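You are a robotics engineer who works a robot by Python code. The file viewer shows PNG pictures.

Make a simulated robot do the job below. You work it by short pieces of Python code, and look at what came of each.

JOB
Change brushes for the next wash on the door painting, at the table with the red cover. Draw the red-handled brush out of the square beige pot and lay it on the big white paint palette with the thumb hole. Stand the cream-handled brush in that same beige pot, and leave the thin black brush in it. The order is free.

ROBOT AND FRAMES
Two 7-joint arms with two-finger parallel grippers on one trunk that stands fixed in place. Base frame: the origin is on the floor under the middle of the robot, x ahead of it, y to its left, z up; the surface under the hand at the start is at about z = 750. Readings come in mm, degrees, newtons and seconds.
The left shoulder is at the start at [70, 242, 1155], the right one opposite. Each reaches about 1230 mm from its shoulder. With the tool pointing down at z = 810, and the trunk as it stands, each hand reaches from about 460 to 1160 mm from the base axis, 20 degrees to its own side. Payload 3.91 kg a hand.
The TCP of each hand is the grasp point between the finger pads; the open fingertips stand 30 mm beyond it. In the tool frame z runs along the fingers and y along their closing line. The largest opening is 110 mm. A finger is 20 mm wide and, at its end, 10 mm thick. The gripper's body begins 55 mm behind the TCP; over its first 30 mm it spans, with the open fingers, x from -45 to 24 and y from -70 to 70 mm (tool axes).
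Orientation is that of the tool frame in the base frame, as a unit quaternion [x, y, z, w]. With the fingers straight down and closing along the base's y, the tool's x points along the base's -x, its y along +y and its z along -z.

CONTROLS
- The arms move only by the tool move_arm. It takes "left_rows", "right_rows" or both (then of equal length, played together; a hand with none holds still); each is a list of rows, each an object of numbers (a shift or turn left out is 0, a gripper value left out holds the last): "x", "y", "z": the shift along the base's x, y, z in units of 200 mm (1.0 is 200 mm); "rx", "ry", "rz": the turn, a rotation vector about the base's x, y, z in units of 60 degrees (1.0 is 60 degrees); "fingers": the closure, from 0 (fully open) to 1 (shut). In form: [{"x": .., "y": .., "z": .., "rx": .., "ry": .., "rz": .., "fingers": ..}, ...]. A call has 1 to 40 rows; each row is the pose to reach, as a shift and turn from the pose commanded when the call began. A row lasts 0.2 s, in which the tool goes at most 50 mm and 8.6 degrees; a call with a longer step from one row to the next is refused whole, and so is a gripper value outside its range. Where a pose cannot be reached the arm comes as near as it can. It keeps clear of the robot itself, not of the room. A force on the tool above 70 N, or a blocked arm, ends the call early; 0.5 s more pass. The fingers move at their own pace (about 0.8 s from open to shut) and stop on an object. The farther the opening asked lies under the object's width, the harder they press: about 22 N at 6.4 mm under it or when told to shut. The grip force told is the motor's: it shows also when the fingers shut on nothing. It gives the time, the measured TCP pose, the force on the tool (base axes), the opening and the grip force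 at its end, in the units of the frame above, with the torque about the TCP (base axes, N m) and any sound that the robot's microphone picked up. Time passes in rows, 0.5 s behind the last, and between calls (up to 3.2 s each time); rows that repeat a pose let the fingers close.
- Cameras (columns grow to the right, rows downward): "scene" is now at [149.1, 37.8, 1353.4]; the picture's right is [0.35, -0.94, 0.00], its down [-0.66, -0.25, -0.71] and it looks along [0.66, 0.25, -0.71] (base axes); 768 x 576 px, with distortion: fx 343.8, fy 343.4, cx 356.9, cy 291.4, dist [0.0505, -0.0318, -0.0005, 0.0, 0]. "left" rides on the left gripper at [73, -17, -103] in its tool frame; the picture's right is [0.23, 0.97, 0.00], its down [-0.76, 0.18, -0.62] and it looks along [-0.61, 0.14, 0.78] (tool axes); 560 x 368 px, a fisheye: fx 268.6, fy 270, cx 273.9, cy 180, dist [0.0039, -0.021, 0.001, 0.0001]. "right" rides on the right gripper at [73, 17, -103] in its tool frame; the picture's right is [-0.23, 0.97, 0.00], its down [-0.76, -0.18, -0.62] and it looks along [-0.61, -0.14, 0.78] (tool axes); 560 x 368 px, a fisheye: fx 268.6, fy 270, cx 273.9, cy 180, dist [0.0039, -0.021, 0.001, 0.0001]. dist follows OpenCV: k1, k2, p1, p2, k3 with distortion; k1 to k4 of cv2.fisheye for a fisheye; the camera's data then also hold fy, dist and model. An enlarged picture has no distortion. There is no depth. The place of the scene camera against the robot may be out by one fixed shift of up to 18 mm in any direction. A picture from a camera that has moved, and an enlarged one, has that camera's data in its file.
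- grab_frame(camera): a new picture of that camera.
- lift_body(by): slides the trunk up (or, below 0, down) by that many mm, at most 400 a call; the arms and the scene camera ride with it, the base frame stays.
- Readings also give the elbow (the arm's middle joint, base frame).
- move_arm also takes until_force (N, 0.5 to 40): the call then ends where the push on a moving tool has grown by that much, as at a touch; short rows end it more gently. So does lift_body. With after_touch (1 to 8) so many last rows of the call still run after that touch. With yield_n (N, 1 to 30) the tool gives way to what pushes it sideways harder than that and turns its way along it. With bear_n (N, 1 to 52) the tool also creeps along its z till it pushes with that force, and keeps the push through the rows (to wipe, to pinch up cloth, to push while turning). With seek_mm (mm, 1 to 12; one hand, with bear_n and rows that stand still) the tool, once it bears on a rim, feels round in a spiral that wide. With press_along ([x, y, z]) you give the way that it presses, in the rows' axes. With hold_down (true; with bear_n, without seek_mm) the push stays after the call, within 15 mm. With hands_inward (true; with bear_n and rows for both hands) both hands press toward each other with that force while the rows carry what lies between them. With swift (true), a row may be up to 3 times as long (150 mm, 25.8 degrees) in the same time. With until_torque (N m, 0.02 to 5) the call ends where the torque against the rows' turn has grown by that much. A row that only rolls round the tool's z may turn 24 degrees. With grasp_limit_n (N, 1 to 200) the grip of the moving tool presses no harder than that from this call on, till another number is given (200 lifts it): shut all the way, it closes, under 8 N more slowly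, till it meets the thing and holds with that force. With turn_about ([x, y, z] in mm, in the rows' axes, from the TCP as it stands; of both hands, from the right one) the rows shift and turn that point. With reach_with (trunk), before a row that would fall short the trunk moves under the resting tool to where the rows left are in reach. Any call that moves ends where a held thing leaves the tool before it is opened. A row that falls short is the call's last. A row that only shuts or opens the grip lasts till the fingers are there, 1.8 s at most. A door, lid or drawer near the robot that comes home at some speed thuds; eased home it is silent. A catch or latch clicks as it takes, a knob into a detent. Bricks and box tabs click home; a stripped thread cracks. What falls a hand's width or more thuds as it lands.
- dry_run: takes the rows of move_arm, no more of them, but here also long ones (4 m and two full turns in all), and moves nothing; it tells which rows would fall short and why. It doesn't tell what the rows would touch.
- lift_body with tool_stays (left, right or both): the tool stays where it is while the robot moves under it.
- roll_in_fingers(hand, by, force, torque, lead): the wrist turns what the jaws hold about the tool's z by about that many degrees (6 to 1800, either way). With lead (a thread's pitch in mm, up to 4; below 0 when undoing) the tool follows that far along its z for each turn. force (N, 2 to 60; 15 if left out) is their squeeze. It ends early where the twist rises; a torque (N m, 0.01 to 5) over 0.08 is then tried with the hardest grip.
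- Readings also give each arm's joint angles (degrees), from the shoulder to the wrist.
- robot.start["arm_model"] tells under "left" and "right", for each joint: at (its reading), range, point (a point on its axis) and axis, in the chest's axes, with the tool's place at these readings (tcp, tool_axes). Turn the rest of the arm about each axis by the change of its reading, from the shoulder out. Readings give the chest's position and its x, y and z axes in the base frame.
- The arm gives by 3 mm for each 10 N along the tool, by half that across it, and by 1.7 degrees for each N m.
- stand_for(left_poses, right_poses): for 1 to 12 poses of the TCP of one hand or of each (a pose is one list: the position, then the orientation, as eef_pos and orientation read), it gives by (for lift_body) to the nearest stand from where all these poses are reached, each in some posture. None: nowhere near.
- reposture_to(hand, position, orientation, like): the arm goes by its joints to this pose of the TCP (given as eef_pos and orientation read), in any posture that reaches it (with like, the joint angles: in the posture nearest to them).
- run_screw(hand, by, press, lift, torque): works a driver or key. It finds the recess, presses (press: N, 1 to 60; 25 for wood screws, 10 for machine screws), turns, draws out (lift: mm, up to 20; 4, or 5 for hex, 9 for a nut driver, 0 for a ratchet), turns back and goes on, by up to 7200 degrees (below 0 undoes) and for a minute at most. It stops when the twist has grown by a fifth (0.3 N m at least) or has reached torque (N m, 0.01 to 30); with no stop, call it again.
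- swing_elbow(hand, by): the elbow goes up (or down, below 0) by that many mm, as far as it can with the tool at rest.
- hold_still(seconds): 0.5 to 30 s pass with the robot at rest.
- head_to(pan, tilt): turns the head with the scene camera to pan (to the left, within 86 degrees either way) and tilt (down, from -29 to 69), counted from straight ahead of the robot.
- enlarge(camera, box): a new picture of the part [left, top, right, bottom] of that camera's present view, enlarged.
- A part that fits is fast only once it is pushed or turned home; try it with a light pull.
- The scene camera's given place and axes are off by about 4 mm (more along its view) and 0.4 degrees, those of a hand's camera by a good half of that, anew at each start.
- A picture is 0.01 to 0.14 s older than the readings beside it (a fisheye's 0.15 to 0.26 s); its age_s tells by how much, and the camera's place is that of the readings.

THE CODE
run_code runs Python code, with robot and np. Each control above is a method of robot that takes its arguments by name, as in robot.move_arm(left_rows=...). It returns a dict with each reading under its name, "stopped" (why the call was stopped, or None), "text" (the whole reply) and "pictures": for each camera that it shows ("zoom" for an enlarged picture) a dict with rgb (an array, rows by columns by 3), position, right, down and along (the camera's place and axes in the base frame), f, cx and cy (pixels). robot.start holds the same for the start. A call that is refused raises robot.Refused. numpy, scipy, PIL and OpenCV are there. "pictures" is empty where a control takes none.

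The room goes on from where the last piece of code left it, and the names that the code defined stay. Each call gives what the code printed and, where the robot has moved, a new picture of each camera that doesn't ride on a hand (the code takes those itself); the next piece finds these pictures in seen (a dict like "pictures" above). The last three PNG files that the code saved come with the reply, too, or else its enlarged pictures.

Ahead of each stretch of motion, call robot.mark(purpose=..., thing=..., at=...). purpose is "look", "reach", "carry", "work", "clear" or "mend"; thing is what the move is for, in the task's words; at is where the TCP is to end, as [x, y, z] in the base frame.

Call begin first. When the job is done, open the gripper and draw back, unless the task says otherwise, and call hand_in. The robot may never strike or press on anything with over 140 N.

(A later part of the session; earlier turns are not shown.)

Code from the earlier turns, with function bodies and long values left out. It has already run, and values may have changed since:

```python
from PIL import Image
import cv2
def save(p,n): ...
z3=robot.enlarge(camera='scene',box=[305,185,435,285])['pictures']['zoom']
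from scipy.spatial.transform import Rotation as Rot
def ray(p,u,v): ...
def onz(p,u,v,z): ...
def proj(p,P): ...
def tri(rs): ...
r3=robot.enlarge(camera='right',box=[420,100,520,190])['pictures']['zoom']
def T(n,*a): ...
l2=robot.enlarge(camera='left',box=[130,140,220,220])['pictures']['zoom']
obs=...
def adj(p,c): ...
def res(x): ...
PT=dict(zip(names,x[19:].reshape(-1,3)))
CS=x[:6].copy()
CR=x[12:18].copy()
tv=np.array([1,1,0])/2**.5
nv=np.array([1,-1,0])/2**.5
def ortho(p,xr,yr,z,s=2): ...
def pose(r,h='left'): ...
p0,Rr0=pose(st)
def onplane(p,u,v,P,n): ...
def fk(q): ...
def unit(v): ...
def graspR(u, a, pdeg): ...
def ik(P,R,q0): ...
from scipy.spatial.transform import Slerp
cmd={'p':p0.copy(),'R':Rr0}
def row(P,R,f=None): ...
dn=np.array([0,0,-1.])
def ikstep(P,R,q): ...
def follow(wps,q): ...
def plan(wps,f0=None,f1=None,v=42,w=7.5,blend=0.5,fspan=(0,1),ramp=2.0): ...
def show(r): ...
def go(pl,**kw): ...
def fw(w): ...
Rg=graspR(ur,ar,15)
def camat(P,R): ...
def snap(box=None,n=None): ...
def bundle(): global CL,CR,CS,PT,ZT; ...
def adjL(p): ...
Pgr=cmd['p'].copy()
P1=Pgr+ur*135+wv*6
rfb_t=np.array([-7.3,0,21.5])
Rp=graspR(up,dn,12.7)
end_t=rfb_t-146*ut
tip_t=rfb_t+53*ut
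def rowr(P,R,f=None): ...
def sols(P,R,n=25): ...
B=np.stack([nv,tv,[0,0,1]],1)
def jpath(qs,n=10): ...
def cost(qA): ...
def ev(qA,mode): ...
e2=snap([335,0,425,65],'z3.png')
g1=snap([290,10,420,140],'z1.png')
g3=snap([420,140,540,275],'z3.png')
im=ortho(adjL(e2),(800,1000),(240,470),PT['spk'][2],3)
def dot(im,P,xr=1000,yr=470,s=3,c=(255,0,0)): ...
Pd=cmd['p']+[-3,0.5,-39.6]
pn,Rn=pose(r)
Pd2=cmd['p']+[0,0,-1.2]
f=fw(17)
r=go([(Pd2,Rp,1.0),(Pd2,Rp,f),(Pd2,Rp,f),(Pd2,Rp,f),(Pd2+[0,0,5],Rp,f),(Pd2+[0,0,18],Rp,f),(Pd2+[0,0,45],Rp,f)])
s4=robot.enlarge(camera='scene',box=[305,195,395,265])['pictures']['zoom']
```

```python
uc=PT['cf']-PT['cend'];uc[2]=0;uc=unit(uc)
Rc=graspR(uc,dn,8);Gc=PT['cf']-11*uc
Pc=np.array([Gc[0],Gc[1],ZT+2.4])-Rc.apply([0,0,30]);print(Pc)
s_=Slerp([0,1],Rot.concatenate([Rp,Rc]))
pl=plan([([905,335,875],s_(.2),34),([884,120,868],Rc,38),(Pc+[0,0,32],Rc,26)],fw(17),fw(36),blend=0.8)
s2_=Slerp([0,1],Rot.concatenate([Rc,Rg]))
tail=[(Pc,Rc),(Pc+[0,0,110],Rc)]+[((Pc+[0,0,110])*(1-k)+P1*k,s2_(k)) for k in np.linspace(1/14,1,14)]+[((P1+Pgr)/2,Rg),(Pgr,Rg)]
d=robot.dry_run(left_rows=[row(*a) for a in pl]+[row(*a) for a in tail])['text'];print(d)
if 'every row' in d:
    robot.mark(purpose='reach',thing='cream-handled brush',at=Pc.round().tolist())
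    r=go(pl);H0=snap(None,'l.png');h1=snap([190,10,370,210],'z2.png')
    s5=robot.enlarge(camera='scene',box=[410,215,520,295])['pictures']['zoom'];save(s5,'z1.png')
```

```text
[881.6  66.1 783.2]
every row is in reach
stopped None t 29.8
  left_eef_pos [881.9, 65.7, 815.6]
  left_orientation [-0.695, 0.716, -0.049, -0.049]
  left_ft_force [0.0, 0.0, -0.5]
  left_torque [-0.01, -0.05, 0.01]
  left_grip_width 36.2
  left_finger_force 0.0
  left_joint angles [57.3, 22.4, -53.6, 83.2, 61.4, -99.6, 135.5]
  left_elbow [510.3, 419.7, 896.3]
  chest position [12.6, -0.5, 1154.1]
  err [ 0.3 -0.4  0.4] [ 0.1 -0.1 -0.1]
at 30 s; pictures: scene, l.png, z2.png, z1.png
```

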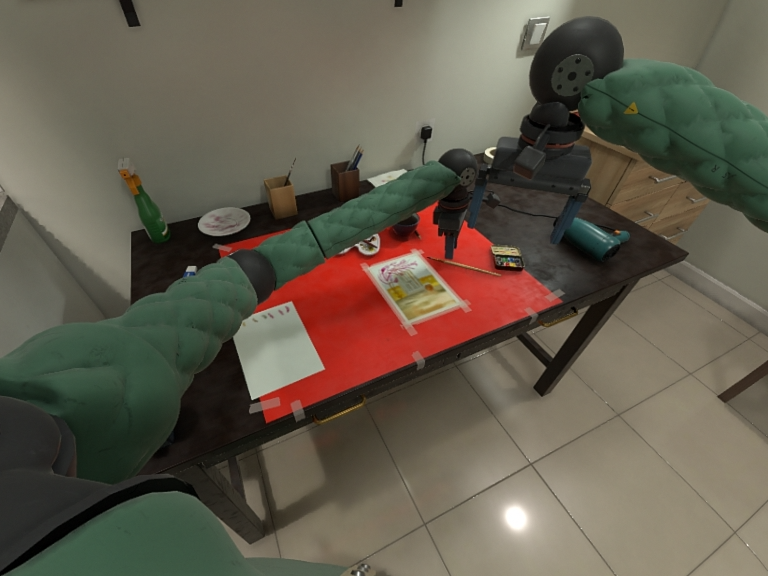

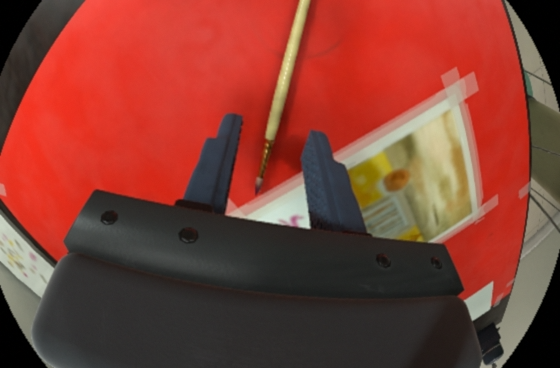

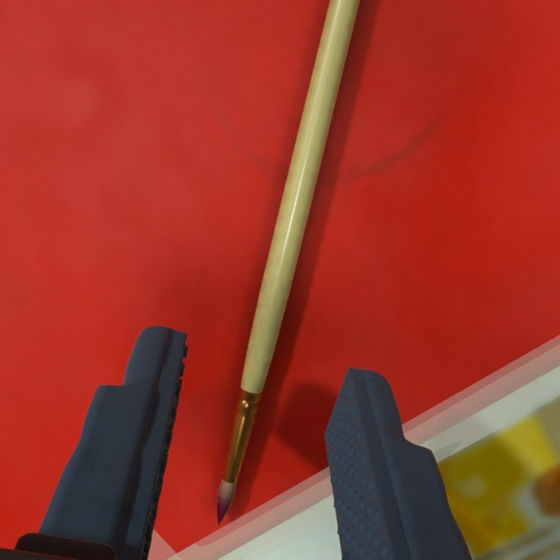

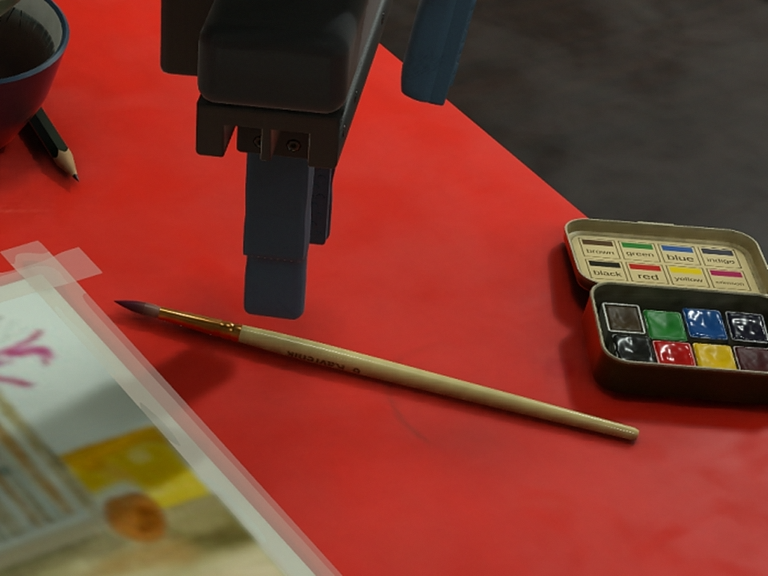

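```python
obs['cf'].append(('l',h1,(251,390)));obs['ctip'].append(('l',h1,(219,526)))
bundle()
pn,Rn=pose(r)
for n in('ctip','cf','cend'):print(n,PT[n],Rn.inv().apply(PT[n]-pn))
H1=adjL(h1)
for a,b in [((329,0),(360,5)),((288,175),(319,181)),((261,290),(289,296)),((249,345),(275,350)),((241,388),(262,392))]:
    A_,B_=onz(H1,*a,755),onz(H1,*b,755);print((A_+B_)/2,np.linalg.norm(A_-B_))
print(pn+Rn.apply([0,0,30]))
```

```text
116.75934012546425 [-13.69, 5.72, 0.13, 0.16, 0.06, 0.14, 0.88, 0.08, 1.03, 0.0, -0.39, 0.12, 0.35, 1.05, 1.64, 0.16, -0.16, -0.03, 751.31, 9.36, 29.1]
ctip [882.5 123.  756.3] [-64.9   1.2  50.8]
cf [880.7  74.1 757.2] [-16.4   1.5  56.7]
cend [875.9 -70.7 754.4] [126.8   2.1  79.5]
[877.5 -17.7 755. ] 6.912721438310232
[878.4  17.7 755. ] 7.830478441306004
[879.5  46.4 755. ] 7.748348421379615
[880.   61.9 755. ] 7.486834434870771
[880.5  75.  755. ] 6.266061988039719
[881.8  61.6 785.9]
at 30 s; pictures: none, as the robot has not moved
```

```python
Pc=cmd['p']+[-1.7,0,-35.5]
robot.mark(purpose='reach',thing='cream-handled brush',at=Pc.round().tolist())
pl=[(Pc+[0,0,h],Rc,fw(28)) for h in (30.5,25.5,20.5,15.5,11,8,6,4.5,3,1.5,0)]
r=go(pl,until_force=2.5)
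pn,Rn=pose(r);print(pn+Rn.apply([-10,0,30]))
h2=snap([190,30,370,230],'z2.png')
s5=robot.enlarge(camera='scene',box=[420,235,480,280])['pictures']['zoom'];save(s5,'z1.png')
```

```text
time: 32.7
left_eef_pos: [880.1, 65.7, 781.2]
left_orientation: [-0.695, 0.716, -0.048, -0.05]
left_ft_force: [0.0, -0.9, 0.0]
left_torque: [0.0, -0.02, -0.01]
left_grip_width: 28.2
left_finger_force: 0.0
left_joint angles: [55.4, 22.3, -54.1, 82.2, 60.0, -97.6, 134.6]
left_elbow: [504.9, 418.9, 882.2]
right_eef_pos: [641.6, -26.9, 1060.9]
right_orientation: [-0.001, 1.0, -0.001, -0.001]
right_ft_force: [-0.1, -0.6, -0.3]
right_torque: [0.02, -0.03, -0.02]
right_grip_width: 110.2
right_finger_force: 0.1
right_joint angles: [81.1, 31.1, -67.7, 117.1, -89.4, 109.2, -95.6]
right_elbow: [546.1, -493.4, 1094.2]
left joints allow a turn about the tool's z of: [310.0, -60.0]
trunk travel left (down, up): [-601.0, 339.0]
chest position: [12.7, -0.5, 1154.1]
chest axes: [[0.9999, 0.0, -0.0109], [0.0, 1.0, 0.0002], [0.0109, -0.0002, 0.9999]]
head pan, tilt: [20.5, 44.6]
stopped in row 11 (left hand): the force on the tool changed by as much as was asked; the commanded pose now lies on the row's line, as far along as the tool got
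stopped stopped in row 11 (left hand): the force on the tool changed by as much as was asked; the commanded pose now lies on the row's line, as far along as the tool got t 32.7
  left_eef_pos [880.1, 65.7, 781.2]
  left_orientation [-0.695, 0.716, -0.048, -0.05]
  left_ft_force [0.0, -0.9, 0.0]
  left_torque [0.0, -0.02, -0.01]
  left_grip_width 28.2
  left_finger_force 0.0
  left_joint angles [55.4, 22.3, -54.1, 82.2, 60.0, -97.6, 134.6]
  left_elbow [504.9, 418.9, 882.2]
  chest position [12.7, -0.5, 1154.1]
  err [0. 0. 0.] [0. 0. 0.]
[880.2  71.5 750.1]
at 33 s; pictures: scene, z2.png, z1.png
```

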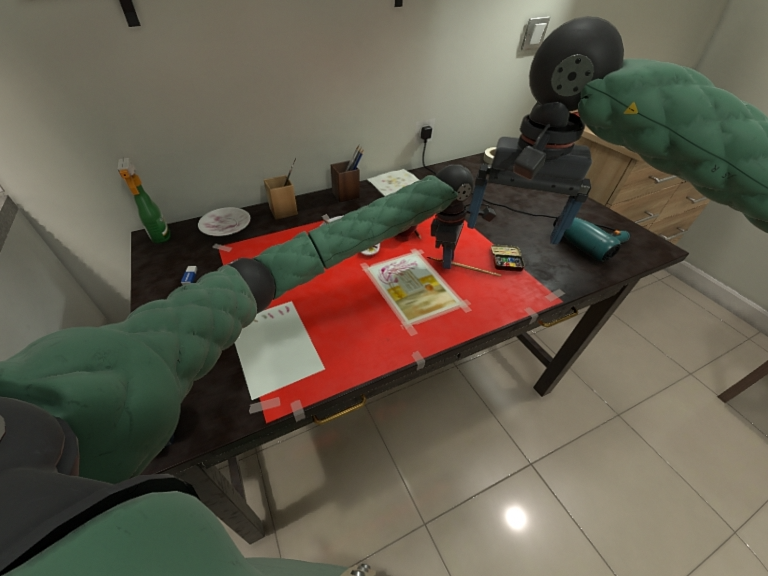

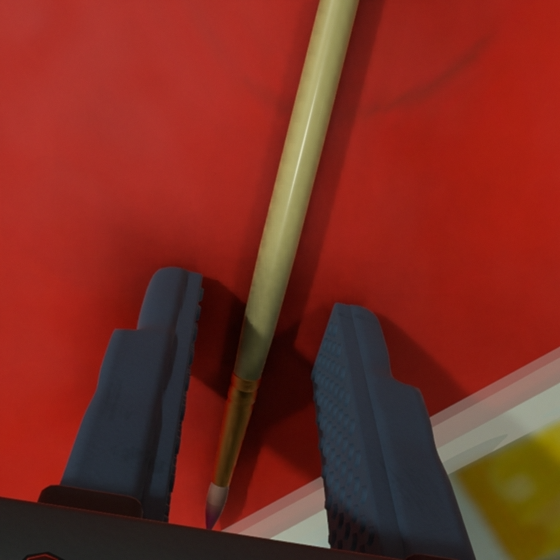

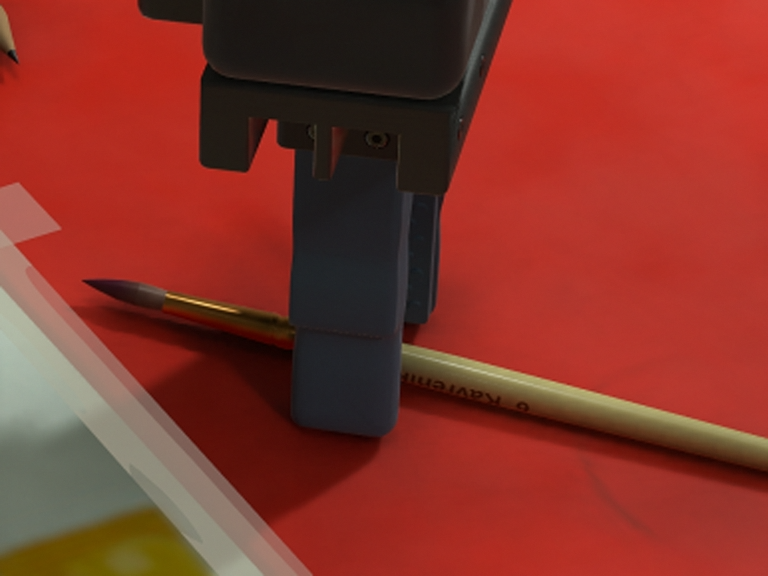

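```python
cmd['R']=Rc;Pc=cmd['p']+[0,0,0.3]
r=go([(Pc,Rc,1.0)]*3,grasp_limit_n=20)
h3=snap([190,30,370,230],'z2.png');pose_grasp_c=pose(r)
s5=robot.enlarge(camera='scene',box=[415,225,515,295])['pictures']['zoom'];save(s5,'z1.png')
```

```text
stopped None t 33.9
  left_eef_pos [880.4, 65.7, 781.4]
  left_orientation [-0.695, 0.716, -0.048, -0.049]
  left_ft_force [1.0, 0.3, 0.2]
  left_mean force [0.29, -0.07, 0.19]
  left_torque [0.0, -0.01, -0.04]
  left_grip_width 5.7
  left_finger_force 21.9
  left_joint angles [55.5, 22.2, -54.1, 82.2, 60.0, -97.7, 134.5]
  left_elbow [503.7, 420.5, 881.8]
  chest position [12.6, -0.5, 1154.1]
  err [ 0.3  0.  -0.1] [ 0.1 -0.  -0.1]
at 34 s; pictures: scene, z2.png, z1.png
```

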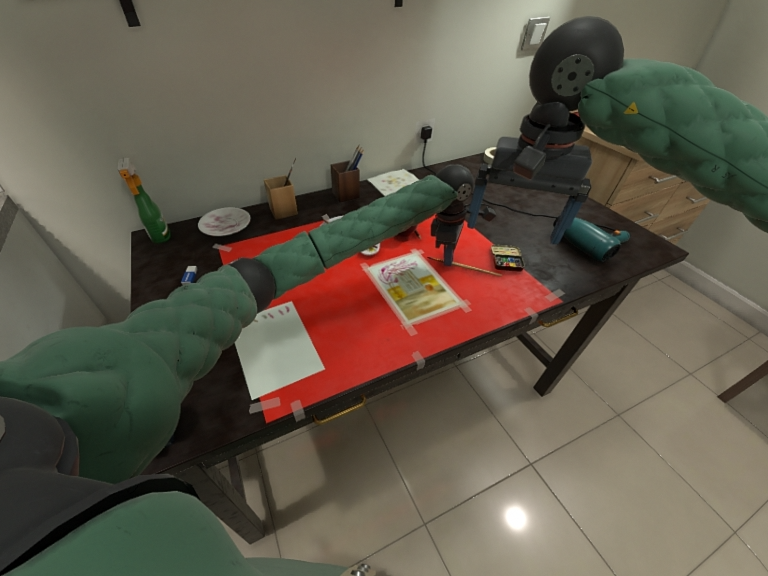

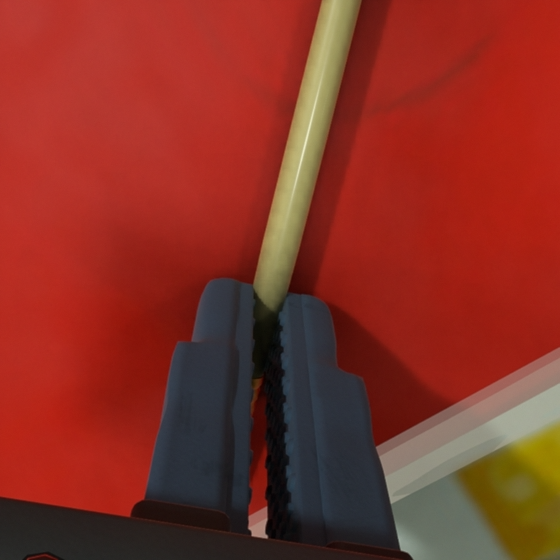

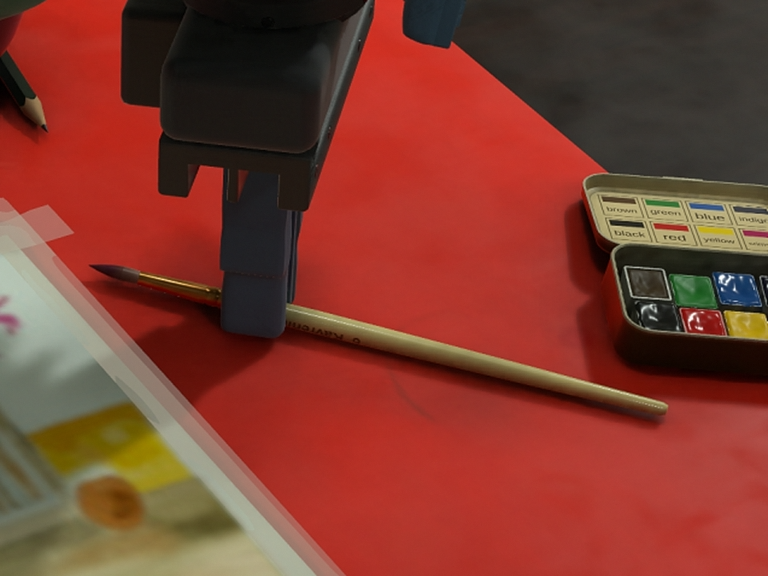

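```python
pn,Rn=pose(r);Mn=Rn.as_matrix();S5=adj(s5,CS)
def intool(pic,uv,pn,Rn):return Rn.inv().apply(onplane(pic,*uv,pn,Rn.as_matrix()[:,1])-pn)
ct=intool(S5,(90,266),pn,Rn);ce=intool(S5,(667,409),pn,Rn);print(ct,ce,pn+Rn.apply(ct),pn+Rn.apply(ce))
pc=np.mean([PT[k] for k in('ta','tb','tc','td')],0);print(pc);rim=pc[2];pc[2]=0
def potpose(n,t,z,lean,roll=18):
    pdeg=np.degrees(np.arctan2((ce-ct)[2],(ce-ct)[0]))
    u=nv*np.sin(np.radians(lean))+np.array([0,0,1.])*np.cos(np.radians(lean));w_=unit(np.cross(u,tv))
    R=graspR(u,tv*np.cos(np.radians(roll))-w_*np.sin(np.radians(roll)),pdeg)
    return pc+n*nv+t*tv+[0,0,z]-R.apply(ce),R
Pa,Ra=potpose(5,-16,880,27);Pe,Re=potpose(-25,-16,757,27);print(Pa,Pe)
s_=Slerp([0,1],Rot.concatenate([Rc,Ra]))
pl=plan([(Pc+[0,0,20],Rc,14),(Pc+[0,15,85],s_(.03),30),([890,270,975],s_(.5),36),(Pa+[-30,-45,22],s_(.97),36),(Pa,Ra,22)],blend=0.8)
q=np.array(r['left_joint angles'])
for P,R,f in pl+[((Pa+Pe)/2,Re,0),(Pe,Re,0)]:
    q,e,el=ikstep(P,R,q);print(P,'end',P+R.apply(ce),'el',el)
print(robot.dry_run(left_rows=[row(*a) for a in pl]+[row((Pa+Pe)/2,Re),row(Pe,Re)])['text'])
```

```text
[-59.    0.   17.3] [132.9   0.   44.9] [882.1 121.8 756.2] [876.3 -72.  755.1]
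[956.9 602.8 849.8]
[ 971.3  531.5 1006.5] [950.1 552.7 883.5]
[880.1  65.8 787.8] end [876.1 -72.  761.8] el [508.6 414.1 884.3]
[880.1  67.2 801.9] end [875.7 -70.5 775.4] el [511.4 415.7 890. ]
[880.1  71.6 825. ] end [874.3 -65.7 796.6] el [516.2 419.3 900.6]
[880.3  80.5 851.4] end [871.6 -55.7 819. ] el [521.6 425.5 914.8]
[881.   97.8 873.3] end [866.3 -35.6 832.5] el [525.9 436.5 932.1]
[882.3 122.4 890.2] end [859.3  -5.4 837.2] el [527.8 452.4 951.1]
[883.7 149.2 905.7] end [852.7  29.3 839.8] el [527.5 470.  970.3]
[885.1 176.  921.1] end [847.2  66.  842.8] el [525.4 488.2 989.3]
[886.5 202.9 936.5] end [842.9 104.4 846.7] el [ 521.2  507.  1007.8]
[888.  229.8 951.9] end [840.  144.3 851.5] el [ 515.1  526.1 1025.8]
[890.1 257.1 966.3] end [839.3 185.9 856.6] el [ 506.8  545.6 1042.8]
[894.4 285.9 977.8] end [842.2 230.  860.2] el [ 496.2  565.2 1057.8]
[901.  316.2 986.3] end [848.8 276.3 862.4] el [ 483.6  584.5 1070.4]
[908.2 346.9 994. ] end [857.6 323.5 865.2] el [ 469.3  603.6 1081.2]
[ 915.5  377.6 1001.6] end [867.9 371.  869.8] el [ 453.3  622.1 1090.4]
[ 922.8  408.3 1009.2] end [879.7 418.3 876. ] el [ 436.   640.  1098.2]
[ 930.1  439.  1016.6] end [892.7 465.1 884. ] el [ 417.8  656.9 1104.5]
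[ 937.8  468.2 1022.5] end [906.8 508.6 891.8] el [ 400.6  671.2 1109. ]
[ 947.   492.3 1022.5] end [920.7 541.7 893.8] el [ 389.8  679.4 1110.2]
[ 957.5  510.7 1016.4] end [933.5 564.1 889. ] el [ 386.2  681.8 1108.7]
[ 966.5  524.3 1010. ] end [943.7 579.7 883.2] el [ 385.5  682.2 1106.7]
[ 971.3  531.5 1006.5] end [949.2 588.  880. ] el [ 385.3  682.2 1105.7]
[960.7 542.1 945. ] end [938.5 598.6 818.5] el [ 377.   685.2 1084.9]
[950.1 552.7 883.5] end [927.9 609.2 757. ] el [ 371.1  685.5 1063.9]
every row is in reach
at 34 s; pictures: scene
```

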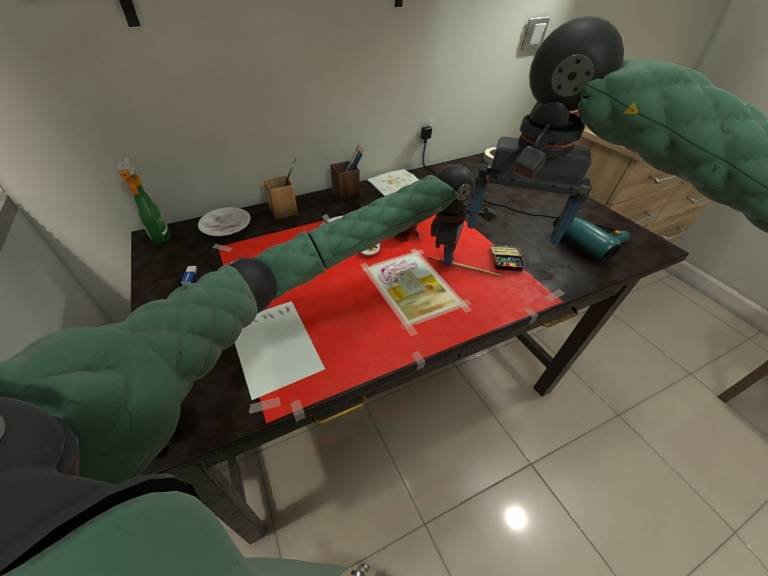

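```python
robot.mark(purpose='carry',thing='cream-handled brush',at=Pe.round().tolist())
r=go(pl)
J0=snap(None,'l.png')
s6=robot.enlarge(camera='scene',box=[255,130,335,220])['pictures']['zoom']
r6=robot.enlarge(camera='right',box=[500,130,560,230])['pictures']['zoom']
pn,Rn=pose(r)
for pic,C,n in((s6,CS,'z1.png'),(r6,CR,'z2.png')):
    im=pic['rgb'].copy()
    for P in [pn+Rn.apply(ce)]+[PT[k] for k in('ta','tb','tc','td')]:
        uv=proj(adj(pic,C),P)[0];print(uv);cv2.circle(im,tuple(int(round(k)) for k in uv),2,(0,255,0),-1)
    Image.fromarray(im).save(n)
```

```text
stopped None t 39.3
  left_eef_pos [970.8, 531.3, 1006.9]
  left_orientation [-0.043, 0.794, 0.297, 0.528]
  left_ft_force [-0.3, -0.1, -0.6]
  left_torque [0.0, 0.01, 0.03]
  left_grip_width 5.7
  left_finger_force 22.1
  left_joint angles [84.2, 58.9, -91.4, 93.9, 10.1, -66.9, 64.3]
  left_elbow [379.5, 685.1, 1124.8]
  chest position [12.0, 2.7, 1153.9]
  err [-0.5 -0.2  0.4] [-0.3 -0.2  0. ]
[291.5 282.8]
[226.4 381.2]
[376.  349.6]
[331.2 283.2]
[188.2 314.1]
[438.4 290.1]
[462.1 193.4]
[287.4 278.4]
[327.4 323.4]
[490.2 247.7]
at 39 s; pictures: scene, l.png, z1.png, z2.png
```

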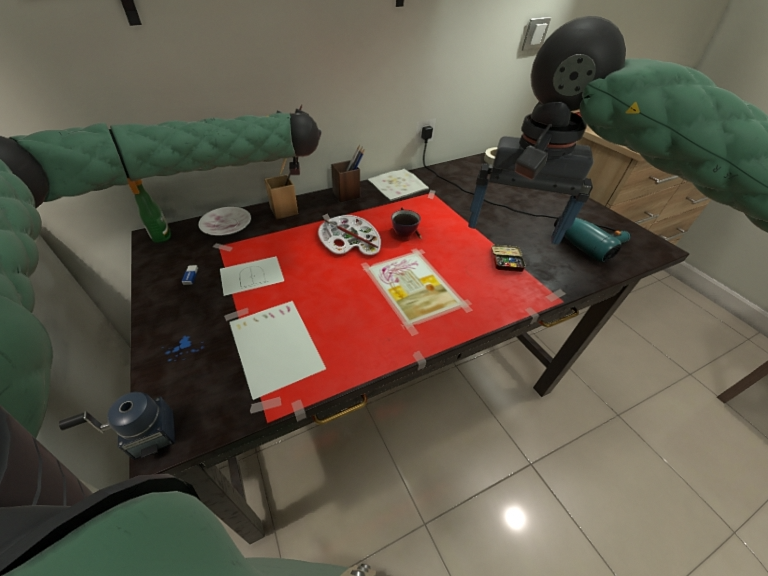

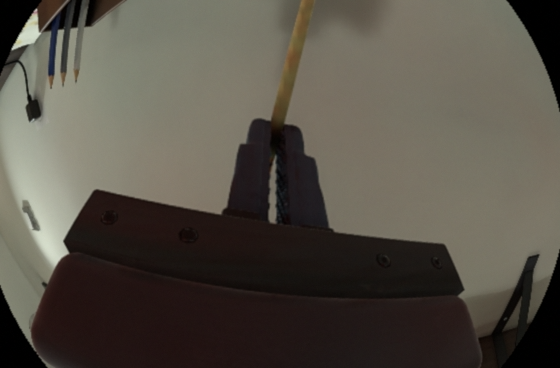

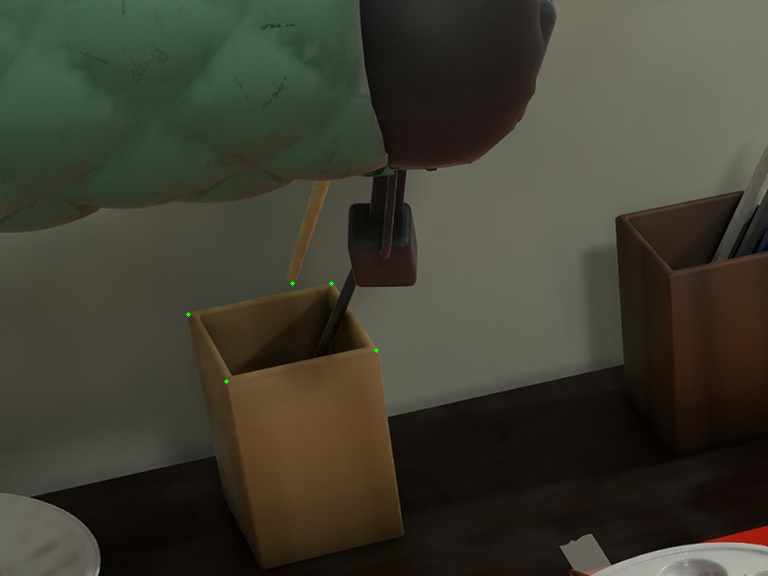

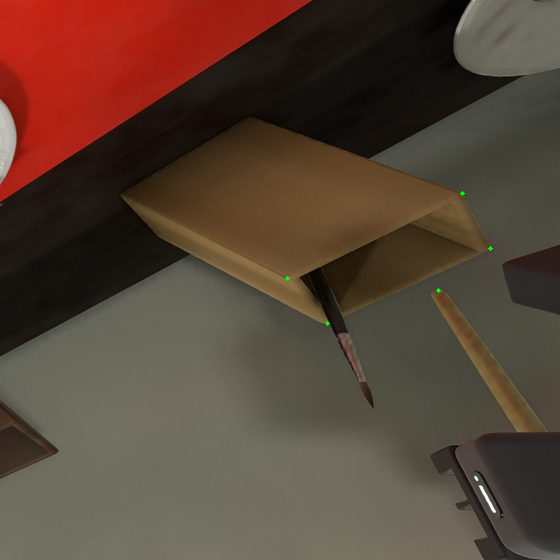

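```python
Pe,Re=potpose(-25,-16,758,28)
robot.mark(purpose='carry',thing='cream-handled brush',at=Pe.round().tolist())
r=go(plan([(Pe+(Pa-Pe)*.15,Re,20),(Pe,Re,8)],blend=0.7))
K0=snap(None,'l.png');k1=snap([190,20,400,230],'z1.png')
pn,Rn=pose(r);print((pn+Rn.apply(ce)-pc)@B)
```

```text
stopped None t 41.8
  left_eef_pos [951.7, 551.0, 884.2]
  left_orientation [-0.037, 0.797, 0.302, 0.522]
  left_ft_force [-0.2, 0.2, -0.3]
  left_torque [0.0, 0.01, -0.01]
  left_grip_width 5.7
  left_finger_force 22.5
  left_joint angles [76.6, 59.2, -94.1, 91.9, 2.2, -64.0, 72.7]
  left_elbow [373.2, 687.1, 1079.2]
  chest position [11.1, 3.4, 1155.9]
  err [ 0.1 -0.2  0.7] [-0.3  0.1 -0. ]
[-24.5 -16.6 758.4]
at 42 s; pictures: scene, l.png, z1.png
```

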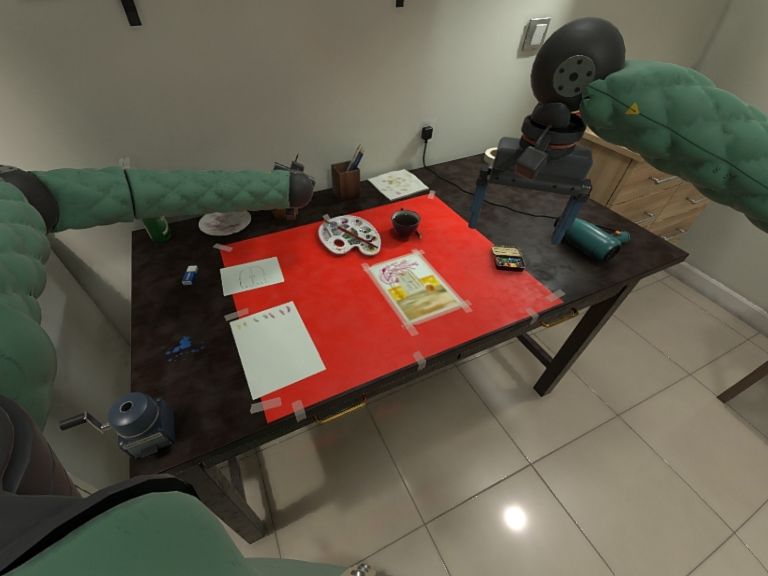

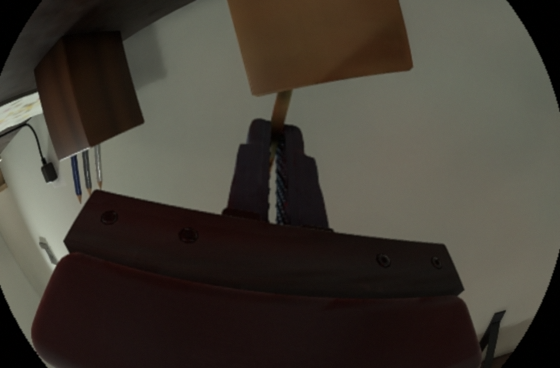

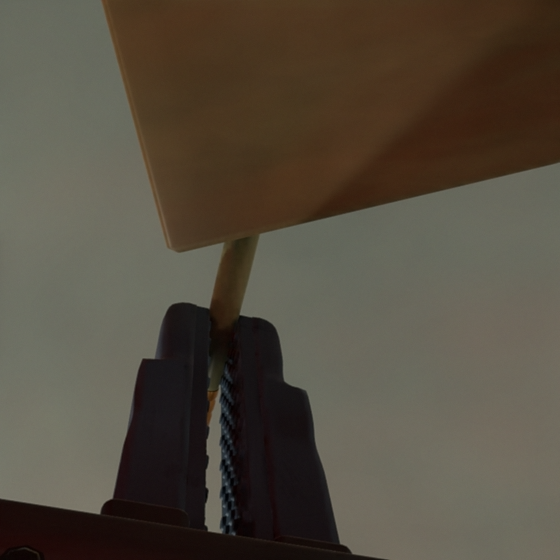

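```python
ze=Re.as_matrix()[:,2];Pf=Pe-ze*130+[0,0,70]
robot.mark(purpose='clear',thing='cream-handled brush',at=Pf.round().tolist())
Rf=Slerp([0,1],Rot.concatenate([Re,Rr0]))(.25)
pl=[(Pe,Re,fw(w_)) for w_ in (14,22,32,32,32)]+plan([(Pe-ze*35,Re,14),(Pf,Rf,30)],fw(32),0,fspan=(.4,1),blend=0.7)
d=robot.dry_run(left_rows=[row(*a) for a in pl])['text'];print(d)
if 'every row' in d:
    r=go(pl)
    M0=snap(None,'l.png')
    r7=robot.enlarge(camera='right',box=[500,130,560,230])['pictures']['zoom'];save(r7,'z1.png')
    s7=robot.enlarge(camera='scene',box=[250,140,435,275])['pictures']['zoom'];save(s7,'z2.png')
```

```text
every row is in reach
stopped None t 45.6
  left_eef_pos [846.6, 483.5, 989.2]
  left_orientation [-0.026, 0.884, 0.234, 0.404]
  left_ft_force [-0.3, 0.3, -0.3]
  left_torque [0.01, 0.0, -0.01]
  left_grip_width 110.1
  left_finger_force 0.0
  left_joint angles [85.8, 66.1, -90.6, 110.7, 30.7, -76.7, 57.1]
  left_elbow [321.2, 721.6, 1136.3]
  chest position [10.6, 2.4, 1155.4]
  err [0.2 0.2 0.7] [-0.   0.1 -0.3]
at 46 s; pictures: scene, l.png, z1.png, z2.png
```

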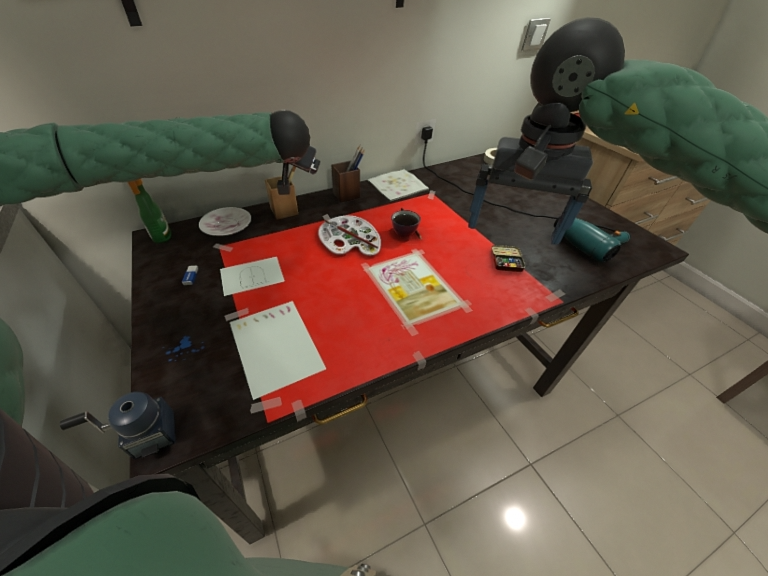

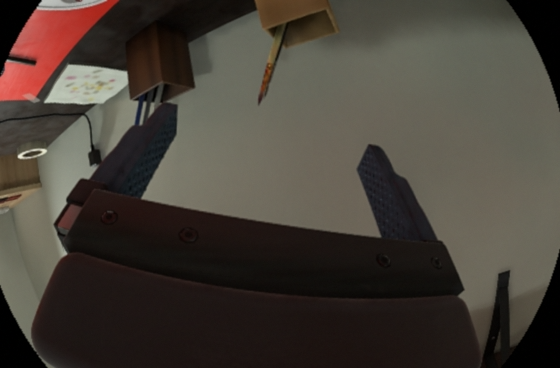

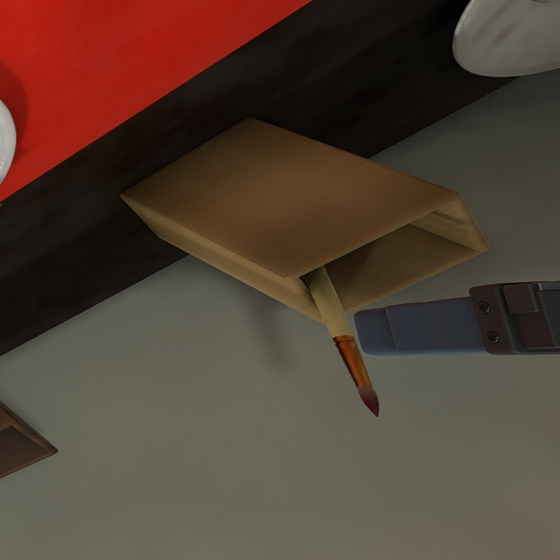

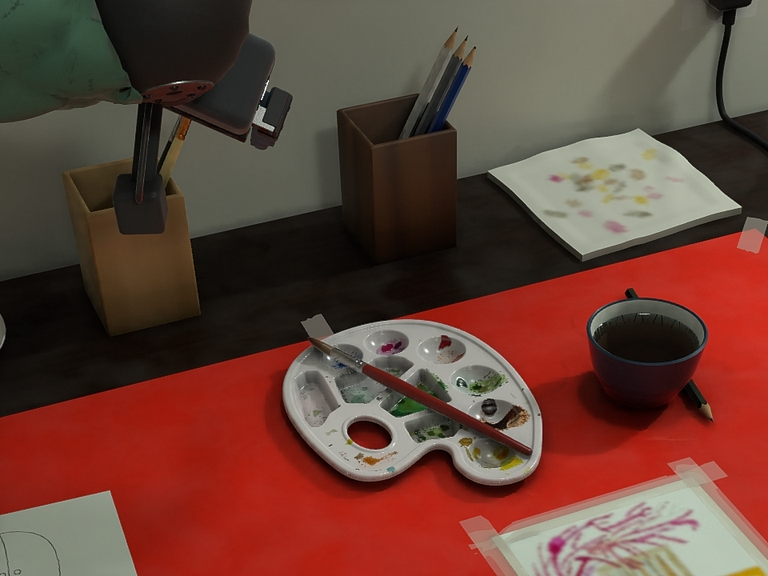

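```python
m1=snap([230,0,345,115],'z1.png')
```

```text
at 46 s; pictures: z1.png
```

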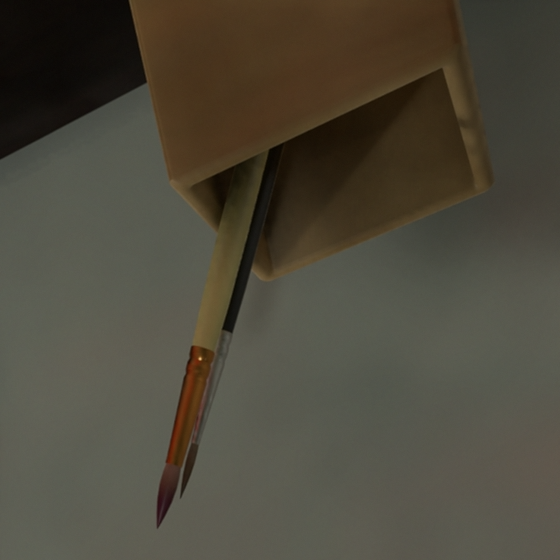

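Request:
hand_in()

```text
Handed in.
```

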